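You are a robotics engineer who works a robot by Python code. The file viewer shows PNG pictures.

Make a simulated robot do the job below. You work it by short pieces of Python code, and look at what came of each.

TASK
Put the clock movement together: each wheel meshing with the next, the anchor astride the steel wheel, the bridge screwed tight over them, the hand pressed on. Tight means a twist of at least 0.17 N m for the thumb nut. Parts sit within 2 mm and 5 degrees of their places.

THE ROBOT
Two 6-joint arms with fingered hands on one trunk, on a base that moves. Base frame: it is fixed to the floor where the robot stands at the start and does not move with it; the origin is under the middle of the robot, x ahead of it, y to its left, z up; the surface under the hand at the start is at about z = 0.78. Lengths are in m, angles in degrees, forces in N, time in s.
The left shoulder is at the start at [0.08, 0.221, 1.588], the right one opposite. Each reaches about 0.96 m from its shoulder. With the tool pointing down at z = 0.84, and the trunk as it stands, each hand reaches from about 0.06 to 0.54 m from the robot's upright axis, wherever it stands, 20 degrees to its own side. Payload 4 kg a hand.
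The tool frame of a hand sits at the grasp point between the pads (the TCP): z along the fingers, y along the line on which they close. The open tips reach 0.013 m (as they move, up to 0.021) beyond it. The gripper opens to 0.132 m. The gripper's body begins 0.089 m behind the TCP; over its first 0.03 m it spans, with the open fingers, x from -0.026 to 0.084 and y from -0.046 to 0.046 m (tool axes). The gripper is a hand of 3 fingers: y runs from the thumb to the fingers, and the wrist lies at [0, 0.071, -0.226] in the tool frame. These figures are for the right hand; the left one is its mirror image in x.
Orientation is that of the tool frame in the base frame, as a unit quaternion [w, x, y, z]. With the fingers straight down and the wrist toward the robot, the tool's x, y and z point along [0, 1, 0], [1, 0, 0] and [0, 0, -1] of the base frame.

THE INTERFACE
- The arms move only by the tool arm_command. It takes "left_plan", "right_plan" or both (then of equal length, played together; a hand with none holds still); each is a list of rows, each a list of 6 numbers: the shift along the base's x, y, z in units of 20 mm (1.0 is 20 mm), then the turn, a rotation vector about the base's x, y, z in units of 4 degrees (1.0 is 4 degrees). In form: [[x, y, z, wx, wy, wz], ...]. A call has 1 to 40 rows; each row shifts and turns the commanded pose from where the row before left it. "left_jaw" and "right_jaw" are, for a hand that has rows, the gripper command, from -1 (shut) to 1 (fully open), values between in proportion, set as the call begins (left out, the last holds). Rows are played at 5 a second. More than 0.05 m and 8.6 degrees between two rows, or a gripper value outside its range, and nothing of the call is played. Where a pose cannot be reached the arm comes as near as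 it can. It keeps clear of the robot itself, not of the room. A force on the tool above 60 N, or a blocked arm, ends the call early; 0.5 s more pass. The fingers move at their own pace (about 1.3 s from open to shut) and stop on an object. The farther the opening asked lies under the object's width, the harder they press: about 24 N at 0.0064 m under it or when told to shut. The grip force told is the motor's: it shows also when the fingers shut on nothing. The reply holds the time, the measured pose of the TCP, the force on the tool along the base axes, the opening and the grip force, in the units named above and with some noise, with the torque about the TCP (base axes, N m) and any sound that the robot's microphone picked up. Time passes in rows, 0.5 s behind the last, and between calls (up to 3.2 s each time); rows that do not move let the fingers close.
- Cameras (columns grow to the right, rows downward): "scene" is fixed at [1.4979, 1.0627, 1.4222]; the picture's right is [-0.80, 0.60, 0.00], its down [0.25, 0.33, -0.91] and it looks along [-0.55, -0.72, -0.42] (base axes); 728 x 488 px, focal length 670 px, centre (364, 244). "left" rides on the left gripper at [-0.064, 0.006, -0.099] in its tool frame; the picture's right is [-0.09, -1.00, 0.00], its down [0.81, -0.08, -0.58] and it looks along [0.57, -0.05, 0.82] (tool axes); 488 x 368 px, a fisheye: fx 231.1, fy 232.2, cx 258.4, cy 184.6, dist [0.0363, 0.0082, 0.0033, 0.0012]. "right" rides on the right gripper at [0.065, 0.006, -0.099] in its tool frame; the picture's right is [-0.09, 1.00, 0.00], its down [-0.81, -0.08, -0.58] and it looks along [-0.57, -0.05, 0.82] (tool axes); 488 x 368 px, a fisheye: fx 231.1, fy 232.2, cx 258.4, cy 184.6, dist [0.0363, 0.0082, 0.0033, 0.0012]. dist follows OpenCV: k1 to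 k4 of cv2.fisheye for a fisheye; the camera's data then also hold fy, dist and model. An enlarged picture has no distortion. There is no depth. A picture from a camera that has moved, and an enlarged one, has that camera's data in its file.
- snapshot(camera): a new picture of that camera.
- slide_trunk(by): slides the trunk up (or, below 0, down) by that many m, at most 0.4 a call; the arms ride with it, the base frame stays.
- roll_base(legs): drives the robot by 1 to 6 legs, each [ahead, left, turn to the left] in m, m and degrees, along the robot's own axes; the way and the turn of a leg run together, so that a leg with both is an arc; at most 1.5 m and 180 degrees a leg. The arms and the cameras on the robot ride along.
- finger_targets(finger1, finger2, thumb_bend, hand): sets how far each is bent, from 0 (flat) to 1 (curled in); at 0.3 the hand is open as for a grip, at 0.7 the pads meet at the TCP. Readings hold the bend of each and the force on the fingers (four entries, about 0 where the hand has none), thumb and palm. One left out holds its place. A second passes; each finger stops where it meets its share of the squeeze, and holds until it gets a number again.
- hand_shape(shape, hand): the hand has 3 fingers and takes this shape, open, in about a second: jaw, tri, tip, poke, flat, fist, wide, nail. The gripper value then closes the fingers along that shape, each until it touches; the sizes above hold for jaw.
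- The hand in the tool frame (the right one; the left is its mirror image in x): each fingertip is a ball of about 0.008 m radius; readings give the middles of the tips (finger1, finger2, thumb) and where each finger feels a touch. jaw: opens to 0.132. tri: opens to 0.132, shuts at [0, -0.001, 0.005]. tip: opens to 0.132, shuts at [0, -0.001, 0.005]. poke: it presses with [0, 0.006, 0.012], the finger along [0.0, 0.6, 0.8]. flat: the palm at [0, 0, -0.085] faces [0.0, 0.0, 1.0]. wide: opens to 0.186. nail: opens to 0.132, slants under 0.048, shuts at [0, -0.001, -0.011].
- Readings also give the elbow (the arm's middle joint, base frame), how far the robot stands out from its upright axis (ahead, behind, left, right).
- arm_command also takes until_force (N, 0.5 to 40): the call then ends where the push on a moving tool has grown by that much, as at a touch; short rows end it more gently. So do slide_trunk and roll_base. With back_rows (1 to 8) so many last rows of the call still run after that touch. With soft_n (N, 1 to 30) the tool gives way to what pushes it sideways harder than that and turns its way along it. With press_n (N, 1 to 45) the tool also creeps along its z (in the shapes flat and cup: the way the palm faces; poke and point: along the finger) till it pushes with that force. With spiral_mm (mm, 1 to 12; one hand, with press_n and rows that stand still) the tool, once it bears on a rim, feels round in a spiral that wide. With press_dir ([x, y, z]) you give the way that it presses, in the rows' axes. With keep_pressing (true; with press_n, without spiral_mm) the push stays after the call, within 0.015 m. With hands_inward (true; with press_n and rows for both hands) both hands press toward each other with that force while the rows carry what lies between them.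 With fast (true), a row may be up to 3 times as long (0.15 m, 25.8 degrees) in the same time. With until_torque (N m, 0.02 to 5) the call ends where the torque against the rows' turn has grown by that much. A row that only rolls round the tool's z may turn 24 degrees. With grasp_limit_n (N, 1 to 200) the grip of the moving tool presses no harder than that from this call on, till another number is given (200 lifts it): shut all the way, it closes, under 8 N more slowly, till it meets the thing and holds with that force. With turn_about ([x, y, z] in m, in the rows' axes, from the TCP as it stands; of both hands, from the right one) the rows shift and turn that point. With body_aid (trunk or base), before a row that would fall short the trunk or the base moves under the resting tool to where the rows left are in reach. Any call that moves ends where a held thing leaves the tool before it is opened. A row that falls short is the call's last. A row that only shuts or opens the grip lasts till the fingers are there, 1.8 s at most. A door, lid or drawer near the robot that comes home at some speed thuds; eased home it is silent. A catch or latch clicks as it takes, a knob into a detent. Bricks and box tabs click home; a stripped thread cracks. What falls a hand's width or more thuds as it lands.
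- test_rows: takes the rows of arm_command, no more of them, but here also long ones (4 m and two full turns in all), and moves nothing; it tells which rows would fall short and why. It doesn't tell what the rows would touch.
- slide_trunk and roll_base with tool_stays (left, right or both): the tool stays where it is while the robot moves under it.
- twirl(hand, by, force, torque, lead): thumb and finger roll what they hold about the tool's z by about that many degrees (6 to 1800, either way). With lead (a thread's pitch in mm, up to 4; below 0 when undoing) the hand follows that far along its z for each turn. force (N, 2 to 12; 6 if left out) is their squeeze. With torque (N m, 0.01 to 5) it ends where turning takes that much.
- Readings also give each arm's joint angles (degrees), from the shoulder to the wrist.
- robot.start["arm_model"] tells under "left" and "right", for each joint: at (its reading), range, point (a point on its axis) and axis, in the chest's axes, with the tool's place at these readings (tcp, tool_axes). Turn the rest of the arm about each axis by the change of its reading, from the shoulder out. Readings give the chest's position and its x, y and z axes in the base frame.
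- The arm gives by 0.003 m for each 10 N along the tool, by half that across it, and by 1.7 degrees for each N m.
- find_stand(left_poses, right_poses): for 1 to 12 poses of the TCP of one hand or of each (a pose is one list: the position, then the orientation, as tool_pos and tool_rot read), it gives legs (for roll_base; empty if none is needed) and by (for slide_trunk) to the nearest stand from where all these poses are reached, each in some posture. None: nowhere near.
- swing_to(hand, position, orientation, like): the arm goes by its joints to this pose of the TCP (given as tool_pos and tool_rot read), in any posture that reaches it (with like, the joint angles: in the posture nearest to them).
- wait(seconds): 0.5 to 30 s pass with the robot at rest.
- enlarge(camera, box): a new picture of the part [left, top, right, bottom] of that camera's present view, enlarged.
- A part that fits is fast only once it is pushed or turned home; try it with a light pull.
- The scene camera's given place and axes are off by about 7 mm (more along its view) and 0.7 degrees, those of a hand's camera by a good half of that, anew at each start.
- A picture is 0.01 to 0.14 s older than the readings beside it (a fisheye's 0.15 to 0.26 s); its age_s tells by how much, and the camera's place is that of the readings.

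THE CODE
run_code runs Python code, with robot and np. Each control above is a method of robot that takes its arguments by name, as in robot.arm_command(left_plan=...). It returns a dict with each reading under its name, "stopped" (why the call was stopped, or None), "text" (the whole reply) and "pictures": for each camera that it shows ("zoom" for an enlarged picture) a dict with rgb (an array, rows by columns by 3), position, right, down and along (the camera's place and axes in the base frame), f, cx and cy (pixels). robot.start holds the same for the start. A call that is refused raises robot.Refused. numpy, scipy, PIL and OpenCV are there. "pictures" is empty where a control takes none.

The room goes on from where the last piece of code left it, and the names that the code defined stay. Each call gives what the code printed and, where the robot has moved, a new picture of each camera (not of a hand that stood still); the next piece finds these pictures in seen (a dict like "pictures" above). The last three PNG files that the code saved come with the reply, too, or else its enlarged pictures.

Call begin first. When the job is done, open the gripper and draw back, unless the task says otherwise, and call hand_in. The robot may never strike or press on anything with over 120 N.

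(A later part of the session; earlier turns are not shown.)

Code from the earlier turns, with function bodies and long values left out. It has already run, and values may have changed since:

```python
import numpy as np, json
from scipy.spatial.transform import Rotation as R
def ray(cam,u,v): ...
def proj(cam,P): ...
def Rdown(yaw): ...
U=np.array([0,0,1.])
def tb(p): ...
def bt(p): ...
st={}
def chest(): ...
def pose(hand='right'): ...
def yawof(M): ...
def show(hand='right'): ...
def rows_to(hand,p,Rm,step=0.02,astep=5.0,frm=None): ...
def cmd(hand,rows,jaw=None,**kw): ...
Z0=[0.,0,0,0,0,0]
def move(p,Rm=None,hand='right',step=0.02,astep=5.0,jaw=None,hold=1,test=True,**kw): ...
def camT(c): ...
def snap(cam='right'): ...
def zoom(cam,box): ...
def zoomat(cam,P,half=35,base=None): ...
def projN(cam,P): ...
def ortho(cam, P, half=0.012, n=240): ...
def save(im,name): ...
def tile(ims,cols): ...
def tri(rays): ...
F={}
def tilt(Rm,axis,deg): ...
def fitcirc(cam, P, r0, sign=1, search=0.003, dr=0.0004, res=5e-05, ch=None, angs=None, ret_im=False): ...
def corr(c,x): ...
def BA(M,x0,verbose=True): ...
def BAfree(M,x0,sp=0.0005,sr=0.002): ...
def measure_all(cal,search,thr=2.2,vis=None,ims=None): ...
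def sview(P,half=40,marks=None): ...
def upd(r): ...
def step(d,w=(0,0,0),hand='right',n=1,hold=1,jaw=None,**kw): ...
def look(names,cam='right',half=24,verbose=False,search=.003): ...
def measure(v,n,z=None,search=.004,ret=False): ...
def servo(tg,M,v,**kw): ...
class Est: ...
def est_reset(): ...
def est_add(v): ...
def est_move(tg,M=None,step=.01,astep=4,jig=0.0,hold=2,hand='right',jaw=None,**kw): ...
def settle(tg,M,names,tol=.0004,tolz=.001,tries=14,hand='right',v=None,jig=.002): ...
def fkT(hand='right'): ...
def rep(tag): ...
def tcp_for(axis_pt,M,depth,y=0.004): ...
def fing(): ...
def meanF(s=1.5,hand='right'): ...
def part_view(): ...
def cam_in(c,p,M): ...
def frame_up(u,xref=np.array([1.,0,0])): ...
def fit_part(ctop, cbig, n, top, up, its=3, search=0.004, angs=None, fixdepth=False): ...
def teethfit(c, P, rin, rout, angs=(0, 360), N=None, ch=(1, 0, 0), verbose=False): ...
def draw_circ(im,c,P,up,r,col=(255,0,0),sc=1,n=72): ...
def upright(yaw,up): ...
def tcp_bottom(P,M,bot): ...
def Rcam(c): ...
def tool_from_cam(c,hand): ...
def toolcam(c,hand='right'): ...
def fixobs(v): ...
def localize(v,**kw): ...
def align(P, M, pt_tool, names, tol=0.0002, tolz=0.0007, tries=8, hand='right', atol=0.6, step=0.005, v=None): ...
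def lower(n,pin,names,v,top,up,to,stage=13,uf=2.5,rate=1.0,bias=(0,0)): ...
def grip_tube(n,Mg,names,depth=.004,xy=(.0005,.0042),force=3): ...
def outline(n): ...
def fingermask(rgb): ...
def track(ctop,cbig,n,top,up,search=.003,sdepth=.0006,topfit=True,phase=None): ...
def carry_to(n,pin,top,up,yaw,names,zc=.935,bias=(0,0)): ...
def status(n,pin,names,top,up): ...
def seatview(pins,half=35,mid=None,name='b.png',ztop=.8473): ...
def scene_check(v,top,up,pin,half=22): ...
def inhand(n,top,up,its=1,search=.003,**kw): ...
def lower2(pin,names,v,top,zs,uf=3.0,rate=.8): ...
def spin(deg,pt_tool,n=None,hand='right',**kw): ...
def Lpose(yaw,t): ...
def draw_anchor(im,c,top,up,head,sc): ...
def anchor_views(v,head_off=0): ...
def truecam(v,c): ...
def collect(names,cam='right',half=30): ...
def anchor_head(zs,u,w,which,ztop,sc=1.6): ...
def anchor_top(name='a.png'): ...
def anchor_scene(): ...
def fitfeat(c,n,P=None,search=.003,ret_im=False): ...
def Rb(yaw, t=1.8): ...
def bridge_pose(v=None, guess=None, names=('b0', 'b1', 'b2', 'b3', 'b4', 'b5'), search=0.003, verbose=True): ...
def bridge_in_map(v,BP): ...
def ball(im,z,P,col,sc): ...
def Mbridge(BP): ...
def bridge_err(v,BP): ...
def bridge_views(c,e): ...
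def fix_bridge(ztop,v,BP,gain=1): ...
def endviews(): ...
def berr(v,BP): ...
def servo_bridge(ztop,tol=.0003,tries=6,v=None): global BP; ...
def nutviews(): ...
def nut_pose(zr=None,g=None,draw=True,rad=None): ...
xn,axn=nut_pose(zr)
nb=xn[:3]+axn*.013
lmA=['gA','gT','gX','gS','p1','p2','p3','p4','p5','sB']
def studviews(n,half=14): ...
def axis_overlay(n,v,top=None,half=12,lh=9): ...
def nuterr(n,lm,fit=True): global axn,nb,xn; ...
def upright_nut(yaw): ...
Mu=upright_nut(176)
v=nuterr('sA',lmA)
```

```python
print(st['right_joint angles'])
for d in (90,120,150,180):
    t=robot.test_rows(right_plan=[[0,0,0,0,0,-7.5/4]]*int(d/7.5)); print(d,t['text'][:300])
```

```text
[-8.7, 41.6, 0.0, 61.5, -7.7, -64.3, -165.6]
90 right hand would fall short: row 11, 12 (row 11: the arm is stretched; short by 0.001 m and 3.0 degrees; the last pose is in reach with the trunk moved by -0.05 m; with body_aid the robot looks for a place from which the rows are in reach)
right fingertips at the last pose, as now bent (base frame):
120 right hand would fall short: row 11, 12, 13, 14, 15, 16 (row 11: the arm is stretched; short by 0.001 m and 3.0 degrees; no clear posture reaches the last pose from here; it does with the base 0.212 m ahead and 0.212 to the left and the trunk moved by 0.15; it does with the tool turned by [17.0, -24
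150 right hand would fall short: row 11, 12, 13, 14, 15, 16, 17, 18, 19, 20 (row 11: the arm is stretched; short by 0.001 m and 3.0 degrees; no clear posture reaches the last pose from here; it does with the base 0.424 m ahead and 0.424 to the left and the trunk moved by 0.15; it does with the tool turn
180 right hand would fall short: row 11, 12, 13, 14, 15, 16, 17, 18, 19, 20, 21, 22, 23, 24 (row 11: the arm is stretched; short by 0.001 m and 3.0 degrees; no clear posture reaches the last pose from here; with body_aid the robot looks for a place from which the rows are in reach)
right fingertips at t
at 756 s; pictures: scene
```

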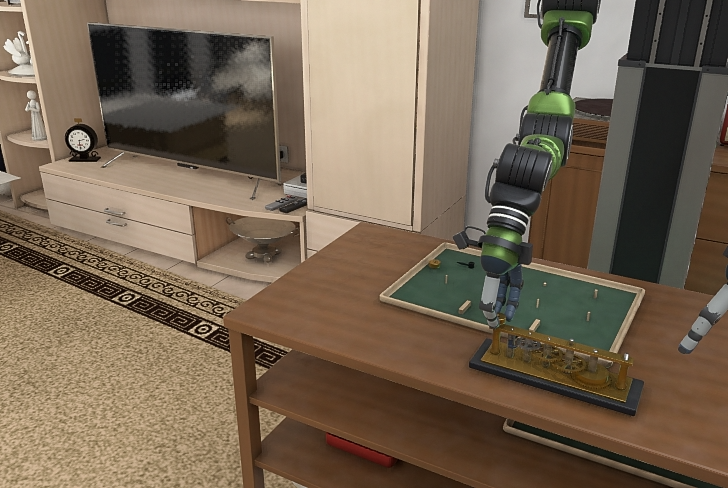

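```python
nm=xn[:3]+axn*.006
r=spin(-45,nm,n=15,press_n=2,until_torque=0.12); show('right'); fing(); print(r['text'][-500:])
print(meanF(1,'right'))
v=nuterr('sA',lmA)
zr,zs,zl=studviews('sA')
```

```text
right t 759.8 pos [0.8695 0.089  0.8671] yaw 131.15 z [ 0.0106  0.0238 -0.9997] F [-1.8  0.1  0.9] M [0.03 0.03 0.03] gap 0.0177 grip 5.9 stop None
gap 0.0177 grip 5.9 tips [[12.3, 17.2, 4.5], [-12.3, 14.8, 5.2], [-0.4, -17.8, 3.4]] F [4.1, 3.5, 0.0, 0.0, 4.8, 0.1] touch [[7.3, 10.4, 5.0], [-5.9, 11.7, 4.4], [-0.8, -9.9, 3.9]]
, 0.0104, 0.005], [-0.0059, 0.0117, 0.0044], [-0.0008, -0.0099, 0.0039]]
right_joint angles: [-12.7, 47.7, 0.0, 50.1, -34.3, -77.8, -116.2]
right_elbow: [0.4126, 0.2507, 1.0903]
right joints allow a turn about the tool's z of: [30.0, -50.0]
trunk travel left (down, up): [-0.564, 0.276]
robot x, y, heading: [0.0068, 0.2334, 24.5]
stands out: [0.825, 0.29, 0.323, 0.306]
chest position: [0.012, 0.238, 1.3114]
chest axes: [[0.9107, 0.4131, -0.0036], [-0.4131, 0.9107, -0.0005], [0.0031, 0.0019, 1.0]]
[-1.7323  0.2194  0.97  ]
nut top [ 0.9   2.43 -1.98] tilt [0.73 1.98] ph 18.6 r 11.89 med 0.19
  top [2.03 0.72 8.53] bottom [ 1.94  0.61 -4.47] axis tilt [-0.4 -0.5] yaw 131.1 n 6
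at 761 s; pictures: scene, right, a.png
```

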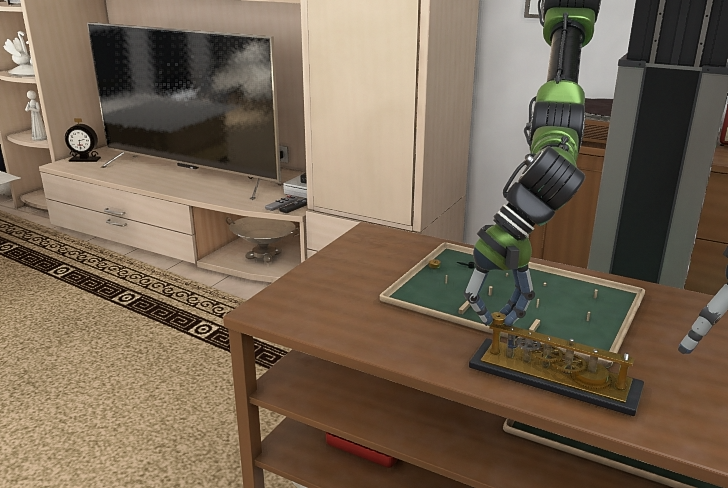

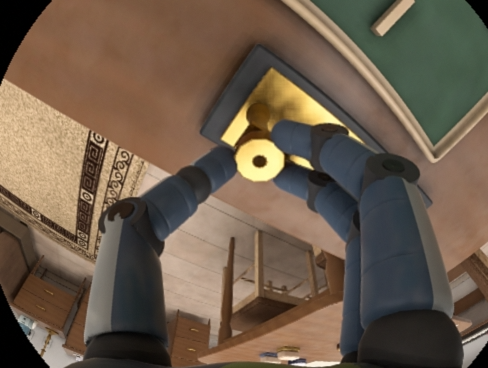

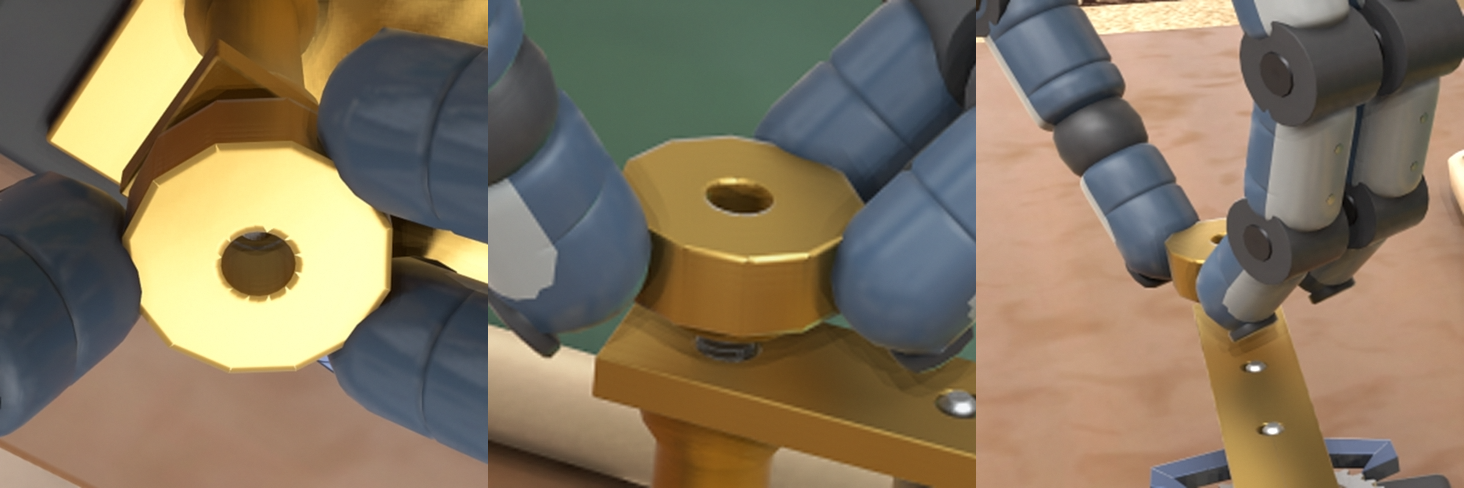

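```python
def nut_z_scene(n,zg,ret=False):
    c=sview(np.r_[F[n][:2],zg],9); P=np.r_[F[n][:2],zg]
    f=fitcirc(c,P,.0034,1,search=.004,ret_im=True); o,d=ray(c,*proj(c,f['C']))
    dh=d[:2]; t=((F[n][:2]-o[:2])@dh)/(dh@dh); q=o+d*t
    lat=np.cross(np.r_[dh/np.linalg.norm(dh),0],q-F[n])[2]
    return (q[2],lat,f['score'],f['med'],c,f) if ret else q[2]
a=nut_z_scene('sA',.8702,True); print(a[:4])
cmd('right',[Z0]*3,jaw=-0.52); fing()
a=nut_z_scene('sA',.8702,True); print(a[:4]); im1=a[4]['rgb'].copy(); draw_circ(im1,a[4],a[5]['C'],U,.0034,sc=1,n=16)
p,M=pose('right'); gp=np.array([.0005,.0018,-.0017])
M1=Rdown(178); ztop=.8702
move(np.r_[F['sA'][:2],ztop+.001]-M1@gp,M1,astep=5); show('right')
v=align(np.r_[F['sA'][:2],ztop],M1,gp,lmA,tol=.0006,tolz=.0006,tries=6,step=.003,atol=1)
v=nuterr('sA',lmA)
save(im1,'b.png'); zr,zs,zl=studviews('sA')
```

```text
(np.float64(0.8699306218393494), np.float64(-0.00012850639602291194), 2.574982025830333, 4.96939467552199e-05)
gap 0.0322 grip 0.0 tips [[12.2, 24.0, 5.3], [-12.4, 24.2, 6.0], [0.0, -24.9, 3.8]] F [0.1, 0.0, 0.1, 0.1, 0.0, 0.0] touch [[8.0, 10.8, 4.7], [-5.7, 11.6, 4.4], [-0.6, -10.3, 4.5]]
(np.float64(0.8699386948074216), np.float64(-0.00013622505271795177), 2.6187147781240925, 3.957176143720993e-05)
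right t 764.9 pos [0.8696 0.0915 0.8704] yaw 177.98 z [-0.0049  0.004  -1.    ] F [-0.3 -0.1 -0.5] M [ 0.   -0.02 -0.03] gap 0.0322 grip 0.0 stop None
 align 0 err [0.8  1.44 0.45] ang [ 0.11  0.33 -0.52] n 8
 align 1 err [0.53 0.72 1.54] ang [ 0.16  0.28 -0.14] n 8
 align 2 err [-0.23 -0.27  0.55] ang [ 0.15  0.29 -0.16] n 8
nut top [ 0.8   1.74 -1.17] tilt [0.54 0.86] ph 5.4 r 11.89 med 0.16
  top [-0.19 -0.56  8.23] bottom [-0.14 -0.73 -4.77] axis tilt [ 0.2 -0.7] yaw 177.8 n 8
at 766 s; pictures: scene, right, b.png, a.png
```

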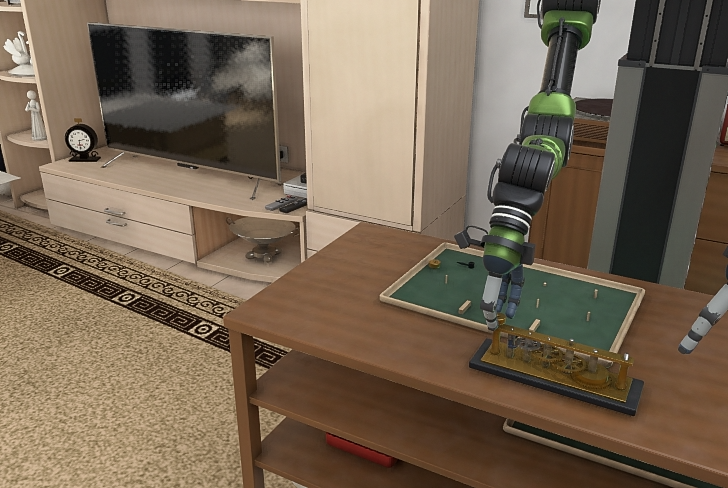

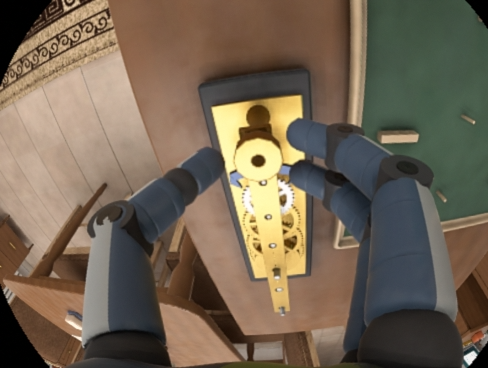

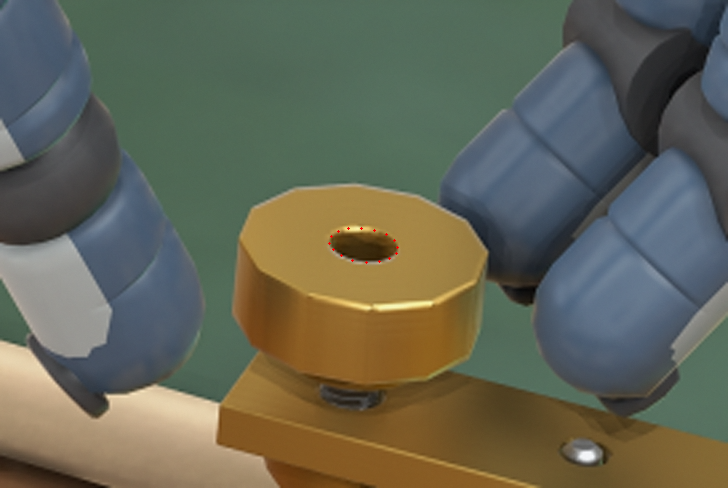

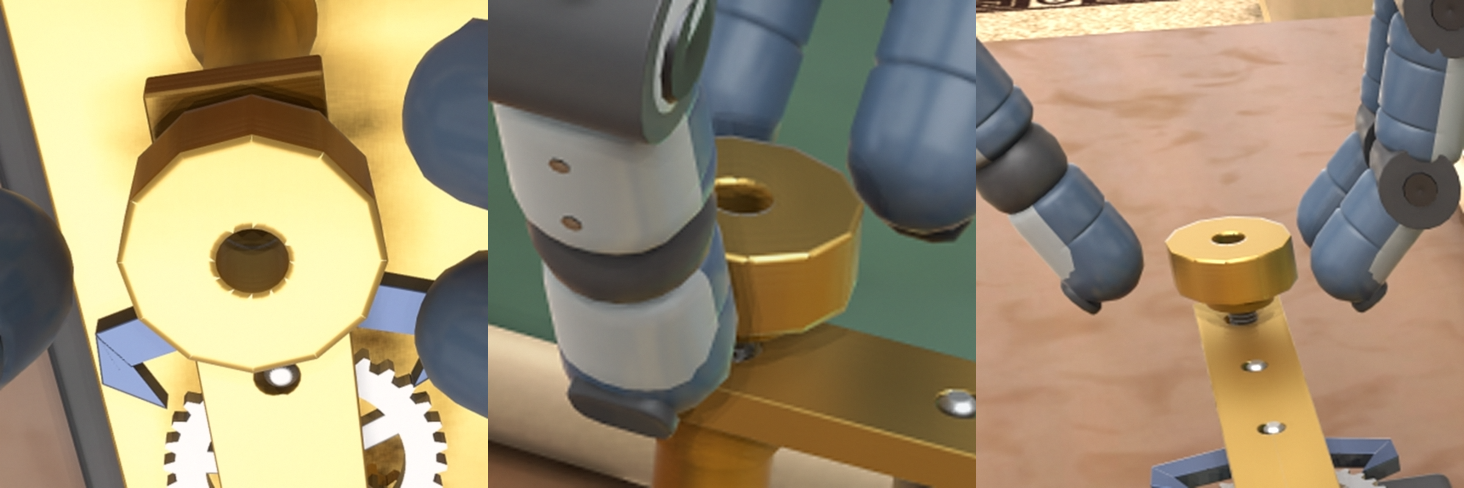

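```python
import io,contextlib
def quiet(f,*a,**k):
    b=io.StringIO()
    with contextlib.redirect_stdout(b): r=f(*a,**k)
    t=b.getvalue()
    for l in t.splitlines():
        if 'STOP' in l or 'ound' in l or 'not aligned' in l: print('   !',l)
    return r
NS=dict(z=.8699,turn=37.,th=(177.8-5.4)%30)
def stroke(n,lm,deg=66,y0=178,force=6,tq=0.1,press=None,gz=-.0019,nrow=None,zmeas=True):
    global xn,axn
    gp=np.array([.0005,.0018,gz]); M1=Rdown(y0); P=np.r_[F[n][:2]+NS.get('off',0),NS['z']]
    p,M=pose('right')
    if abs((yawof(M)-y0+180)%360-180)>3: move(P+[0,0,.001]-M1@gp,M1,astep=6)
    v=quiet(align,P,M1,gp,lm,tol=.0007,tolz=.0005,tries=6,step=.003,atol=1)
    xn,axn=quiet(nut_pose,g=np.r_[gp,0,0,0,.012],draw=False,rad=.01189); pt,Mt=v['true']
    th=(yawof(Mt)-np.degrees(xn[5]))%30; prev=NS.get('last',0); d=(NS['th']-th-prev+15)%30-15+prev; NS['th']=th; NS['turn']+=d
    cmd('right',[Z0]*2,jaw=-0.6); cmd('right',[Z0]*(7 if force<8 else 4),jaw=-1,grasp_limit_n=force)
    kw=dict(until_torque=tq)
    if press: kw['press_n']=press
    ya=yawof(pose('right')[1])
    r=spin(-deg,xn[:3]+axn*.004,n=nrow or int(np.ceil(deg/5)),**kw); yb=yawof(pose('right')[1]); turned=(ya-yb)%360
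    Fm=tb(r['right_wrist_force']); Mm=tb(r['right_moment']); stop=r['stopped']
    cmd('right',[Z0]*3,jaw=-0.52)
    if zmeas:
        a=nut_z_scene(n,NS['z'],True)
        if a[2]>1.8 and a[3]<1.2e-4: NS['z']=float(a[0])
    else: a=(0,0,0)
    NS['last']=turned-6
    print('prev turned %.1f total %.0f | nut in tool'%(d,NS['turn']),(xn[:3]*1e3).round(1),'hand turned %.0f'%turned,'F',Fm.round(1),'M',Mm.round(2),'z %.5f lat %.2f sc %.1f'%(a[0],a[1]*1e3,a[2]))
    return stop
for i in range(6):
    if stroke('sA',lmA): break
zr,zs,zl=studviews('sA')
```

```text
prev turned -0.0 total 37 | nut in tool [ 1.1  1.6 -1.9] hand turned 66 F [-3.3  0.3  1. ] M [0.01 0.03 0.02] z 0.86975 lat -0.14 sc 2.6
   ! not aligned
prev turned 58.7 total 96 | nut in tool [ 1.   1.8 -3.3] hand turned 66 F [-1.3  1.2  0.3] M [0.03 0.03 0.02] z 0.86962 lat -0.14 sc 2.6
prev turned 64.4 total 160 | nut in tool [ 1.4  2.  -2.3] hand turned 66 F [-3.4 -0.9  0.7] M [ 0.03  0.03 -0.02] z 0.86941 lat -0.12 sc 2.6
prev turned 64.5 total 225 | nut in tool [ 1.5  1.7 -1.5] hand turned 66 F [-3.4 -1.1 -0.1] M [0.01 0.01 0.01] z 0.86928 lat -0.12 sc 2.5
prev turned 54.9 total 279 | nut in tool [ 0.8  1.7 -1.6] hand turned 66 F [-1.8  0.8  0.2] M [0.02 0.05 0.06] z 0.86907 lat -0.13 sc 2.6
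prev turned 66.3 total 346 | nut in tool [ 1.2  2.1 -2.2] hand turned 66 F [-4.1 -2.7  2. ] M [-0.03  0.06  0.03] z 0.86891 lat -0.12 sc 2.6
at 847 s; pictures: scene, right, a.png
```

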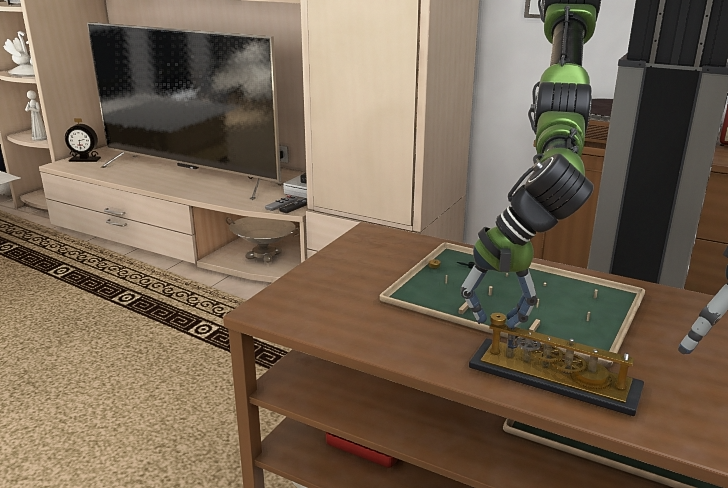

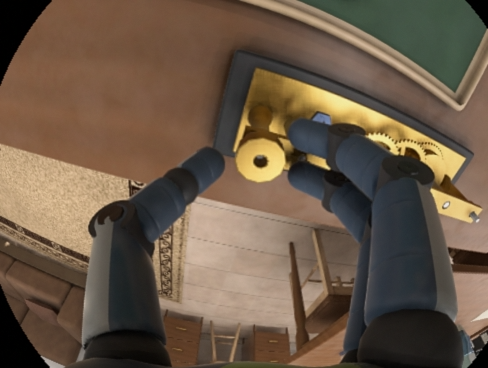

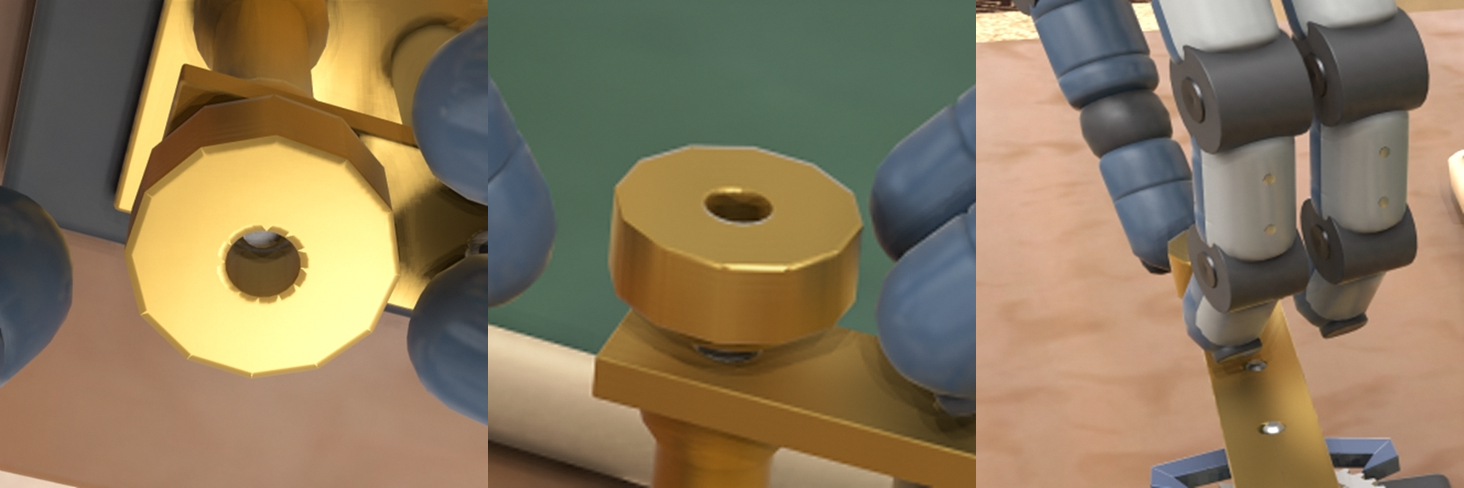

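```python
def spin2(deg,pt_tool,n,shift=(0,0,0),hand='right',**kw):
    p,M=pose(hand); s=bt(np.array(shift,float))/1000/n/0.02
    r=cmd(hand,[[float(s[0]),float(s[1]),float(s[2]),0,0,deg/n/4]]*n+[Z0],turn_about=[float(x) for x in bt(M@np.array(pt_tool))],**kw)
    if r['stopped']: print('STOPPED',r['stopped'])
    return r
def stroke(n,lm,deg=66,y0=178,force=6,tq=0.1,gz=-.0016,nrow=None,zmeas=True,release=True):
    global xn,axn
    gp=np.array([.0005,.0018,gz]); M1=Rdown(y0); P=np.r_[F[n][:2]+NS.get('off',0),NS['z']+NS.get('dz',0)]
    p,M=pose('right')
    if abs((yawof(M)-y0+180)%360-180)>3: move(P+[0,0,.0012]-M1@gp,M1,astep=6)
    v=quiet(align,P,M1,gp,lm,tol=.0007,tolz=.0005,tries=7,step=.003,atol=1)
    xn,axn=quiet(nut_pose,g=np.r_[gp,0,0,0,.012],draw=False,rad=.01189); pt,Mt=v['true']
    th=(yawof(Mt)-np.degrees(xn[5]))%30; prev=NS.get('last',0); d=(NS['th']-th-prev+15)%30-15+prev; NS['th']=th; NS['turn']+=d
    cmd('right',[Z0]*2,jaw=-0.6); cmd('right',[Z0]*(7 if force<8 else 4),jaw=-1,grasp_limit_n=force)
    ya=yawof(pose('right')[1])
    r=spin2(-deg,xn[:3]+axn*.004,nrow or int(np.ceil(deg/5)),shift=np.array(NS.get('sh',(0,0,0)))*deg/66,until_torque=tq); yb=yawof(pose('right')[1]); turned=(ya-yb+90)%360-90
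    Fm=tb(r['right_wrist_force']); Mm=tb(r['right_moment']); stop=r['stopped']
    a=(0,0,0)
    if release:
        cmd('right',[Z0]*3,jaw=-0.52)
        if zmeas:
            a=nut_z_scene(n,NS['z'],True)
            if a[2]>1.8 and a[3]<1.2e-4: NS['z']=float(a[0])
    NS['last']=turned-5
    print('prev turned %.1f total %.0f | nut in tool'%(d,NS['turn']),(xn[:3]*1e3).round(1),'hand turned %.0f'%turned,'F',Fm.round(1),'M',Mm.round(2),'z %.5f lat %.2f sc %.1f'%(a[0],a[1]*1e3,a[2]))
    return stop
NS.update(off=np.array([0,-.0005]),sh=(-1.0,0,-0.1),dz=.0003)
for i in range(9):
    if stroke('sA',lmA): break
zr,zs,zl=studviews('sA')
```

```text
prev turned 62.1 total 408 | nut in tool [ 0.8  1.6 -1.4] hand turned 66 F [ 2.2 -2.3  0.7] M [-0.01  0.    0.03] z 0.86875 lat -0.12 sc 2.6
prev turned 60.6 total 468 | nut in tool [ 0.9  1.7 -1.2] hand turned 66 F [-1.4  0.5  0.6] M [0.01 0.03 0.03] z 0.86855 lat -0.13 sc 2.5
prev turned 65.1 total 534 | nut in tool [ 0.1  2.2 -1.5] hand turned 66 F [ 0.6 -1.   0.6] M [ 0.   -0.02  0.02] z 0.86841 lat -0.12 sc 2.6
   ! not aligned
prev turned 54.2 total 588 | nut in tool [ 1.   1.6 -1.6] hand turned 66 F [ 3.1 -0.9  0.6] M [-0.03 -0.02  0.05] z 0.86825 lat -0.14 sc 2.6
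prev turned 62.1 total 650 | nut in tool [ 0.7  1.9 -1.7] hand turned 66 F [ 0.6 -2.7  0.2] M [-0.03  0.    0.04] z 0.86806 lat -0.13 sc 2.6
prev turned 64.4 total 714 | nut in tool [ 1.   1.5 -1.6] hand turned 66 F [-0.2 -1.4  0.2] M [ 0.   -0.04  0.07] z 0.86789 lat -0.15 sc 2.6
prev turned 57.3 total 771 | nut in tool [ 1.1  2.3 -1.3] hand turned 66 F [2.6 0.4 1.2] M [ 0.01 -0.01  0.01] z 0.86773 lat -0.13 sc 2.6
prev turned 65.1 total 837 | nut in tool [ 0.8  2.2 -1.6] hand turned 66 F [-3.6  0.2  0.4] M [0.   0.03 0.03] z 0.86753 lat -0.14 sc 2.6
prev turned 63.2 total 900 | nut in tool [ 0.8  2.  -1.6] hand turned 66 F [0.6 0.9 1.5] M [-0.   -0.01  0.02] z 0.86741 lat -0.11 sc 2.6
at 970 s; pictures: scene, a.png
```

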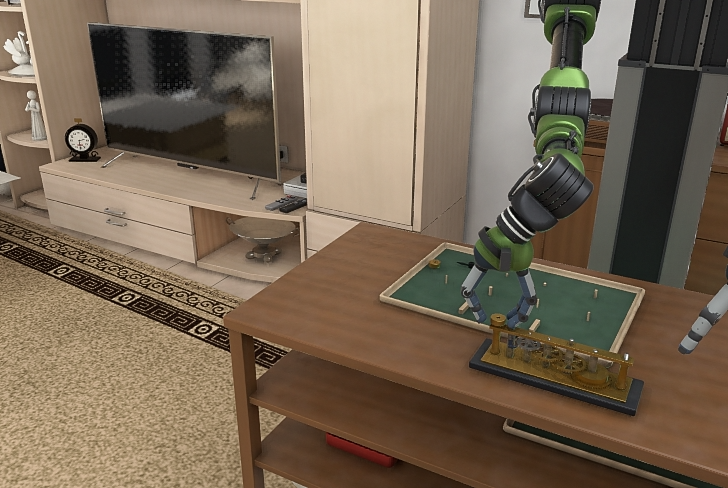

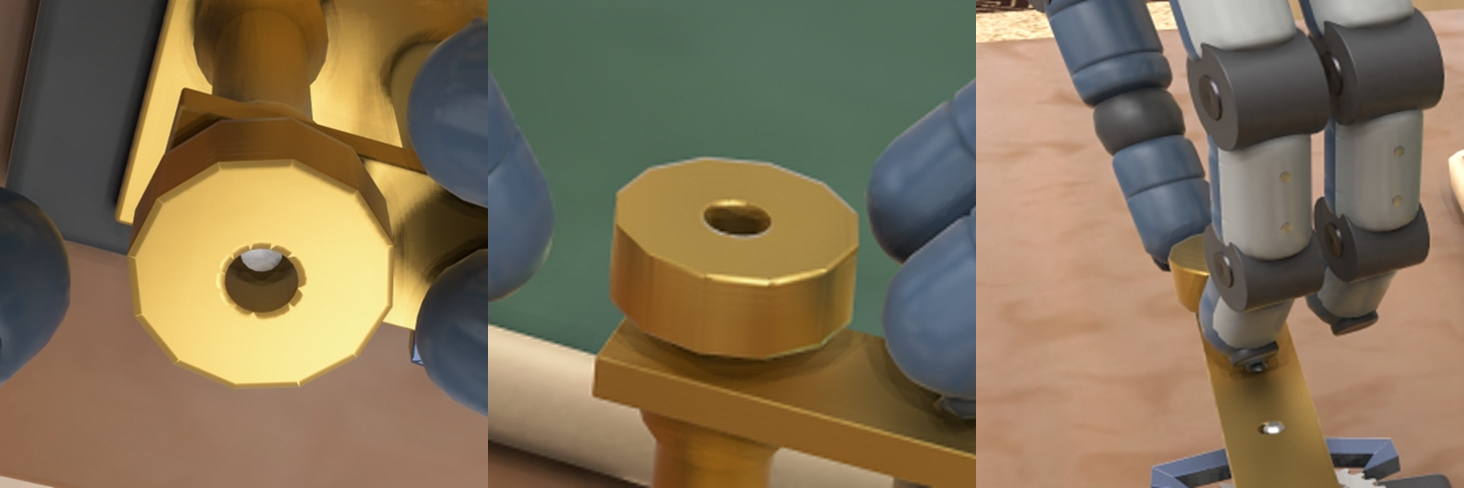

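```python
NS['sh']=(-.7,-.3,-.1)
for i in range(8):
    if stroke('sA',lmA,deg=60,nrow=15): break
zr,zs,zl=studviews('sA')
```

```text
prev turned 55.7 total 955 | nut in tool [ 0.4  1.3 -0.8] hand turned 60 F [-0.3  0.5 -0.2] M [0.06 0.03 0.03] z 0.86721 lat -0.13 sc 2.7
prev turned 60.5 total 1016 | nut in tool [ 0.7  2.  -1.3] hand turned 60 F [-0.8  0.9  1.4] M [0.01 0.03 0.02] z 0.86708 lat -0.13 sc 2.6
prev turned 57.1 total 1073 | nut in tool [ 0.4  2.2 -1. ] hand turned 60 F [-2.6 -0.4  0.8] M [0.03 0.03 0.05] z 0.86692 lat -0.12 sc 2.6
prev turned 52.0 total 1125 | nut in tool [ 0.2  1.7 -1.1] hand turned 60 F [ 0.7 -0.9  0.3] M [ 0.   -0.02  0.01] z 0.86680 lat -0.13 sc 2.6
prev turned 47.9 total 1173 | nut in tool [ 0.3  1.9 -1.6] hand turned 60 F [-3.5  0.9 -0.1] M [0.04 0.02 0.03] z 0.86663 lat -0.12 sc 2.6
prev turned 46.9 total 1220 | nut in tool [-0.1  1.7 -1.1] hand turned 60 F [-0.7  1.  -0.8] M [0.03 0.01 0.07] z 0.86649 lat -0.14 sc 2.6
prev turned 58.2 total 1278 | nut in tool [ 0.2  1.7 -1.5] hand turned 60 F [ 0.8 -1.   0.5] M [ 0.01 -0.03  0.02] z 0.86632 lat -0.12 sc 2.6
prev turned 59.4 total 1337 | nut in tool [ 0.8  2.  -1.2] hand turned 60 F [-0.4 -0.7 -0.3] M [-0.    0.02  0.06] z 0.86617 lat -0.13 sc 2.5
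at 1067 s; pictures: scene, right, a.png
```

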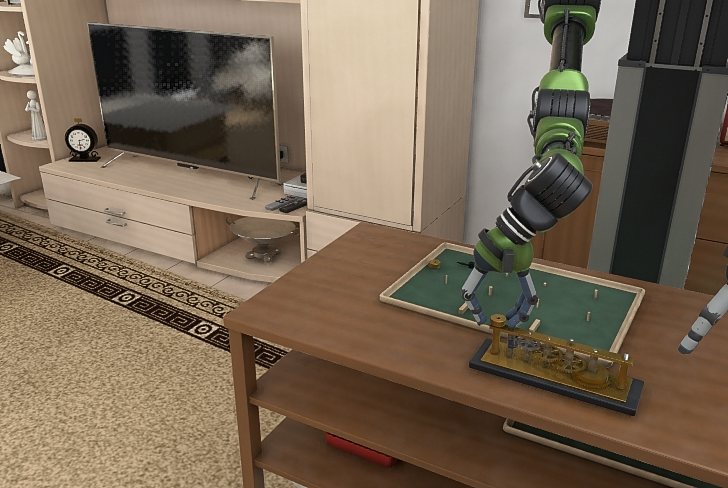

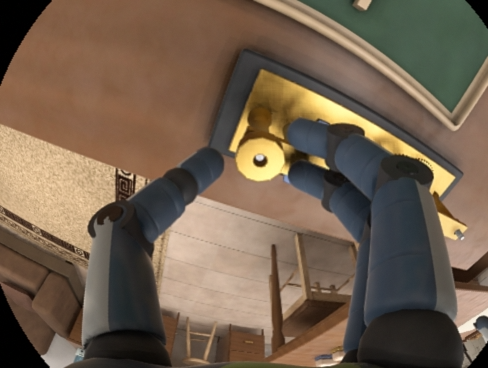

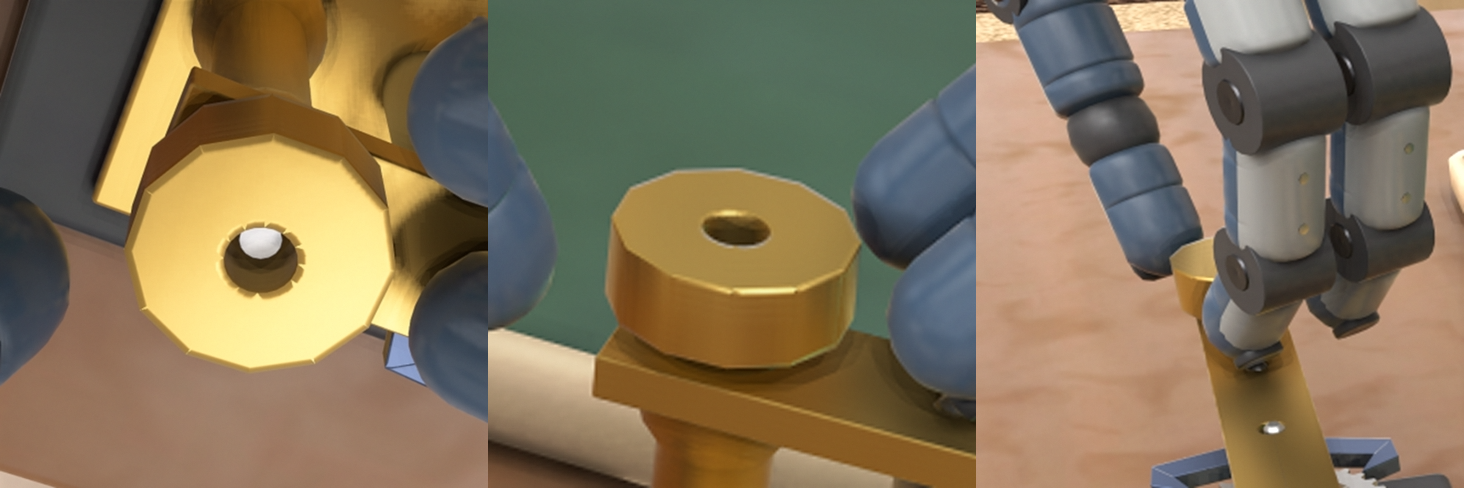

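```python
for i in range(3):
    z0=NS['z']
    if stroke('sA',lmA,deg=50,nrow=16) or z0-NS['z']<.00005: break
zr,zs,zl=studviews('sA')
```

```text
prev turned 54.7 total 1392 | nut in tool [ 0.   1.4 -1.5] hand turned 50 F [-2.1 -1.  -0.5] M [-0.02  0.04  0.01] z 0.86607 lat -0.16 sc 2.5
prev turned 36.8 total 1429 | nut in tool [ 0.5  1.5 -1.1] hand turned 50 F [-1.7 -2.2  0.8] M [-0.05  0.04  0.06] z 0.86603 lat -0.12 sc 2.5
at 1090 s; pictures: scene, right, a.png
```

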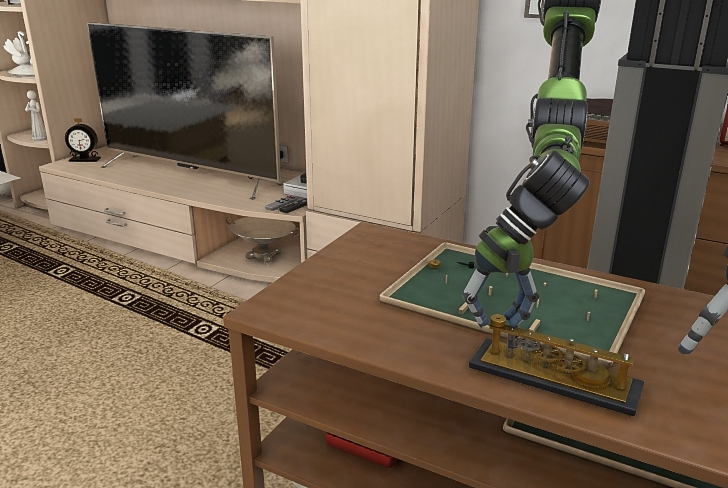

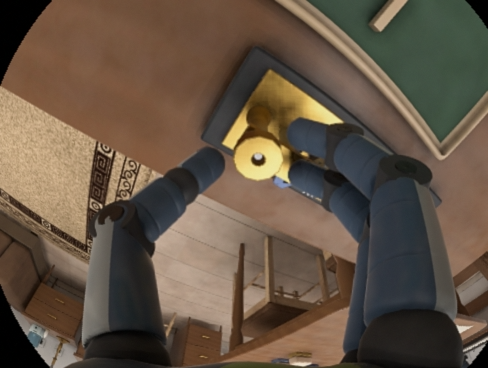

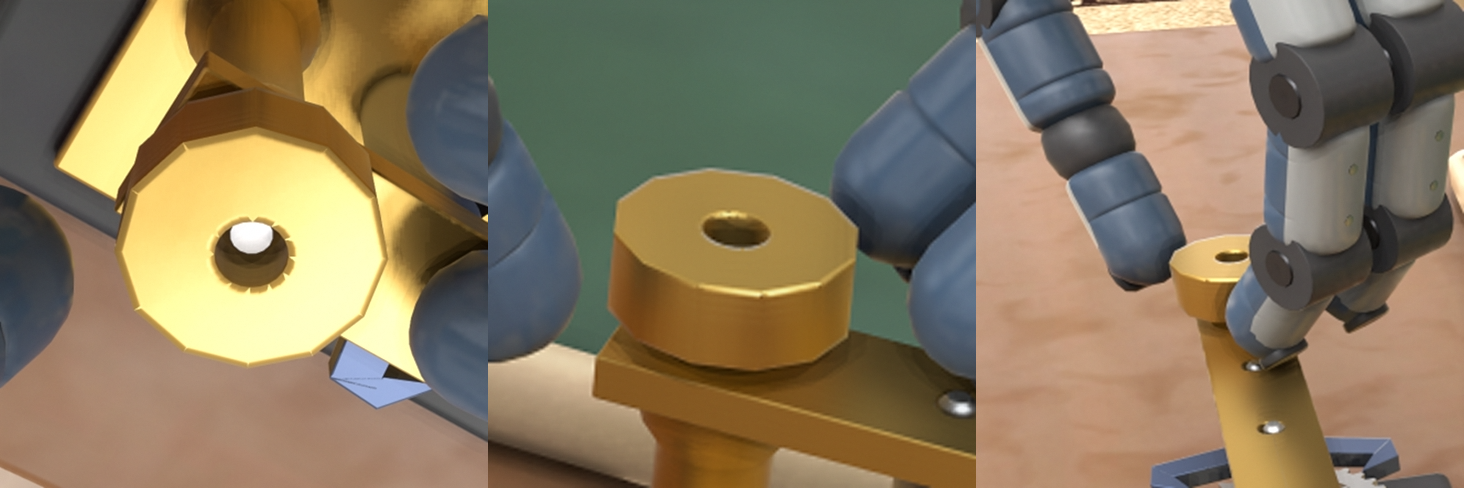

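```python
def meanM(k=8):
    Ms=[];Fs=[]
    for i in range(k):
        r=upd(robot.wait(seconds=0.5)); Ms.append(tb(r['right_moment'])); Fs.append(tb(r['right_mean force']))
    return np.mean(Ms,0),np.mean(Fs,0),np.std(Ms,0)[2]/np.sqrt(k)
def regrip(n,lm,y0=180,gz=-.003,force=20):
    global xn,axn,M0b
    gp=np.array([.0005,.0018,gz]); M1=Rdown(y0); P=np.r_[F[n][:2]+NS.get('off',0),NS['z']+NS.get('dz',0)]
    p,M=pose('right')
    if abs((yawof(M)-y0+180)%360-180)>3: move(P+[0,0,.0035]-M1@gp,M1,astep=6)
    v=quiet(align,P,M1,gp,lm,tol=.0005,tolz=.0005,tries=9,step=.003,atol=1)
    xn,axn=nut_pose(g=np.r_[gp,0,0,0,.012],draw=False,rad=.01189); pt,Mt=v['true']
    th=(yawof(Mt)-np.degrees(xn[5]))%30; print('nut angle %.1f (before %.1f)'%(th,NS['th'])); NS['th']=th
    M0b=meanM(8); print('bias',M0b)
    cmd('right',[Z0]*2,jaw=-0.6); cmd('right',[Z0]*6,jaw=-1,grasp_limit_n=6); cmd('right',[Z0]*4,jaw=-1,grasp_limit_n=force); fing(); show('right')
def twist():
    M_,F_,se=meanM(8); p,M=pose('right'); r=M@xn[:3]; F_=F_-M0b[1]
    tq=M_[2]-M0b[0][2]-np.cross(r,F_)[2]
    x,_=quiet(nut_pose,g=xn,draw=False,rad=.01189)
    print('yaw %.1f nut angle %.1f torque %.3f (+-%.3f) F'%(yawof(M)%360,(yawof(M)-np.degrees(x[5]))%30,tq,se),F_.round(1),'M',M_.round(2),'nut',(x[:3]*1e3).round(1)); return tq
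regrip('sA',lmA); twist()
for i in range(3):
    spin2(-3,xn[:3]+axn*.004,3,until_torque=0.2); t=twist()
    if t>.2: break
```

```text
nut top [ 0.31  2.24 -2.58] tilt [0.02 0.84] ph 29.0 r 11.89 med 0.17
nut angle 0.8 (before 10.7)
bias (array([-0.0032, -0.004 ,  0.0087]), array([0.015 , 0.0577, 0.09  ]), np.float64(0.007590598625931948))
gap 0.0158 grip 20.0 tips [[12.0, 14.0, 5.5], [-11.9, 15.1, 5.4], [0.0, -15.0, 2.7]] F [9.2, 8.6, 0.0, 0.1, 17.3, 0.0] touch [[8.6, 9.5, 5.5], [-6.5, 11.9, 4.7], [-1.2, -9.5, 3.3]]
right t 1101.6 pos [0.8697 0.0892 0.8635] yaw 179.72 z [ 0.0061  0.0016 -1.    ] F [ 1.  -0.2 -0.5] M [-0.02  0.05 -0.03] gap 0.0158 grip 20.0 stop None
yaw 179.5 nut angle 1.0 torque -0.046 (+-0.006) F [-1.   0.6 -0.1] M [ 0.01  0.04 -0.04] nut [ 0.2  2.9 -3.5]
yaw 177.1 nut angle 1.1 torque 0.020 (+-0.005) F [ 0.5 -1.6 -1. ] M [-0.01  0.01  0.03] nut [ 0.3  2.7 -3.5]
yaw 173.8 nut angle 29.0 torque 0.060 (+-0.005) F [ 2.5 -1.2 -0.1] M [-0.01  0.01  0.07] nut [ 0.2  2.5 -3.7]
yaw 170.9 nut angle 26.4 torque 0.084 (+-0.010) F [ 0.1 -2.2 -1.7] M [-0.02  0.02  0.1 ] nut [ 0.3  2.6 -3.4]
at 1121 s; pictures: scene, right, 4018_zoom.png, 4029_zoom.png, 4040_zoom.png
```

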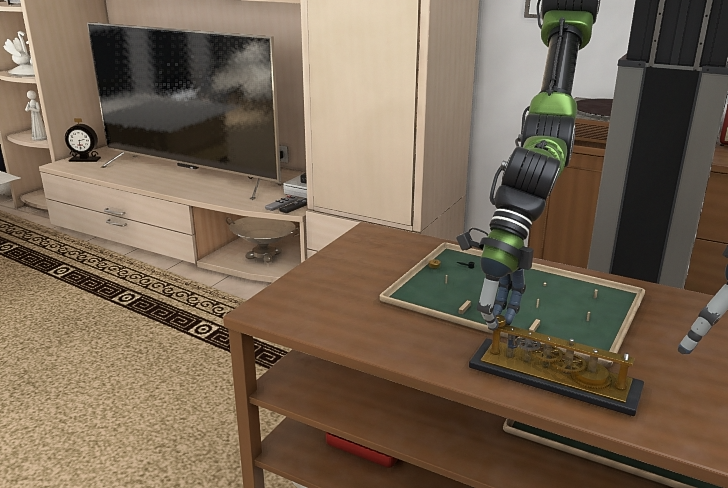

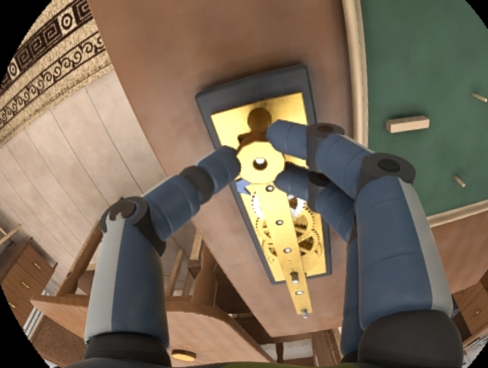

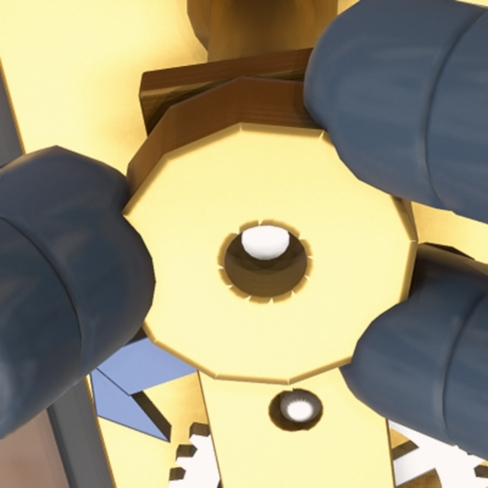

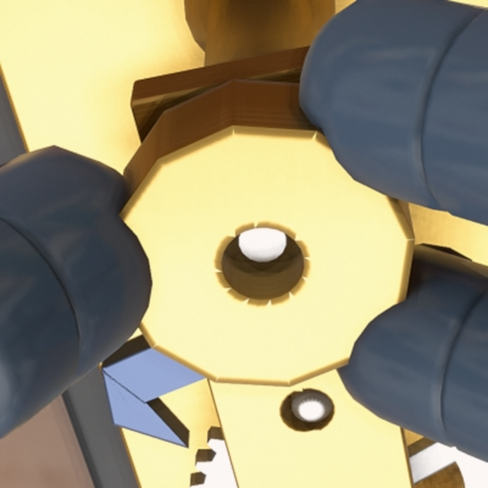

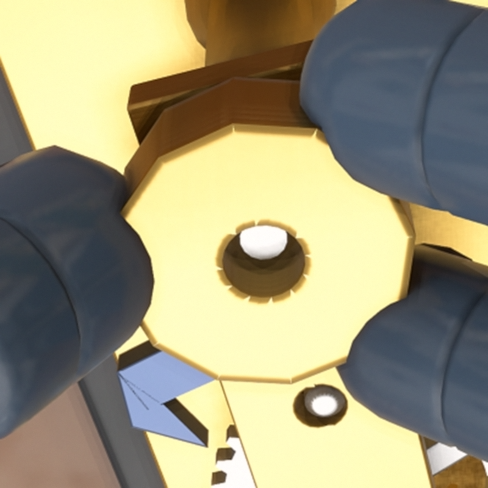

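```python
for i in range(5):
    spin2(-4,xn[:3]+axn*.004,4,until_torque=0.2); t=twist()
    if t>.23: break
fing(); zr,zs,zl=studviews('sA')
```

```text
yaw 167.0 nut angle 24.3 torque 0.198 (+-0.004) F [-1.8 -3.5  0. ] M [0.02 0.08 0.22] nut [-0.   2.6 -3.4]
yaw 163.1 nut angle 22.0 torque 0.266 (+-0.008) F [-0.5 -2.7 -0.1] M [0.06 0.12 0.28] nut [-0.7  2.6 -2.9]
gap 0.016 grip 19.9 tips [[11.8, 12.8, 5.0], [-12.0, 16.9, 4.6], [0.0, -15.0, 2.7]] F [9.2, 13.0, 0.0, 0.1, 18.9, 0.1] touch [[8.1, 10.1, 5.5], [-14.0, 15.5, 11.9], [-0.1, -9.0, 3.1]]
at 1132 s; pictures: scene, right, a.png
```

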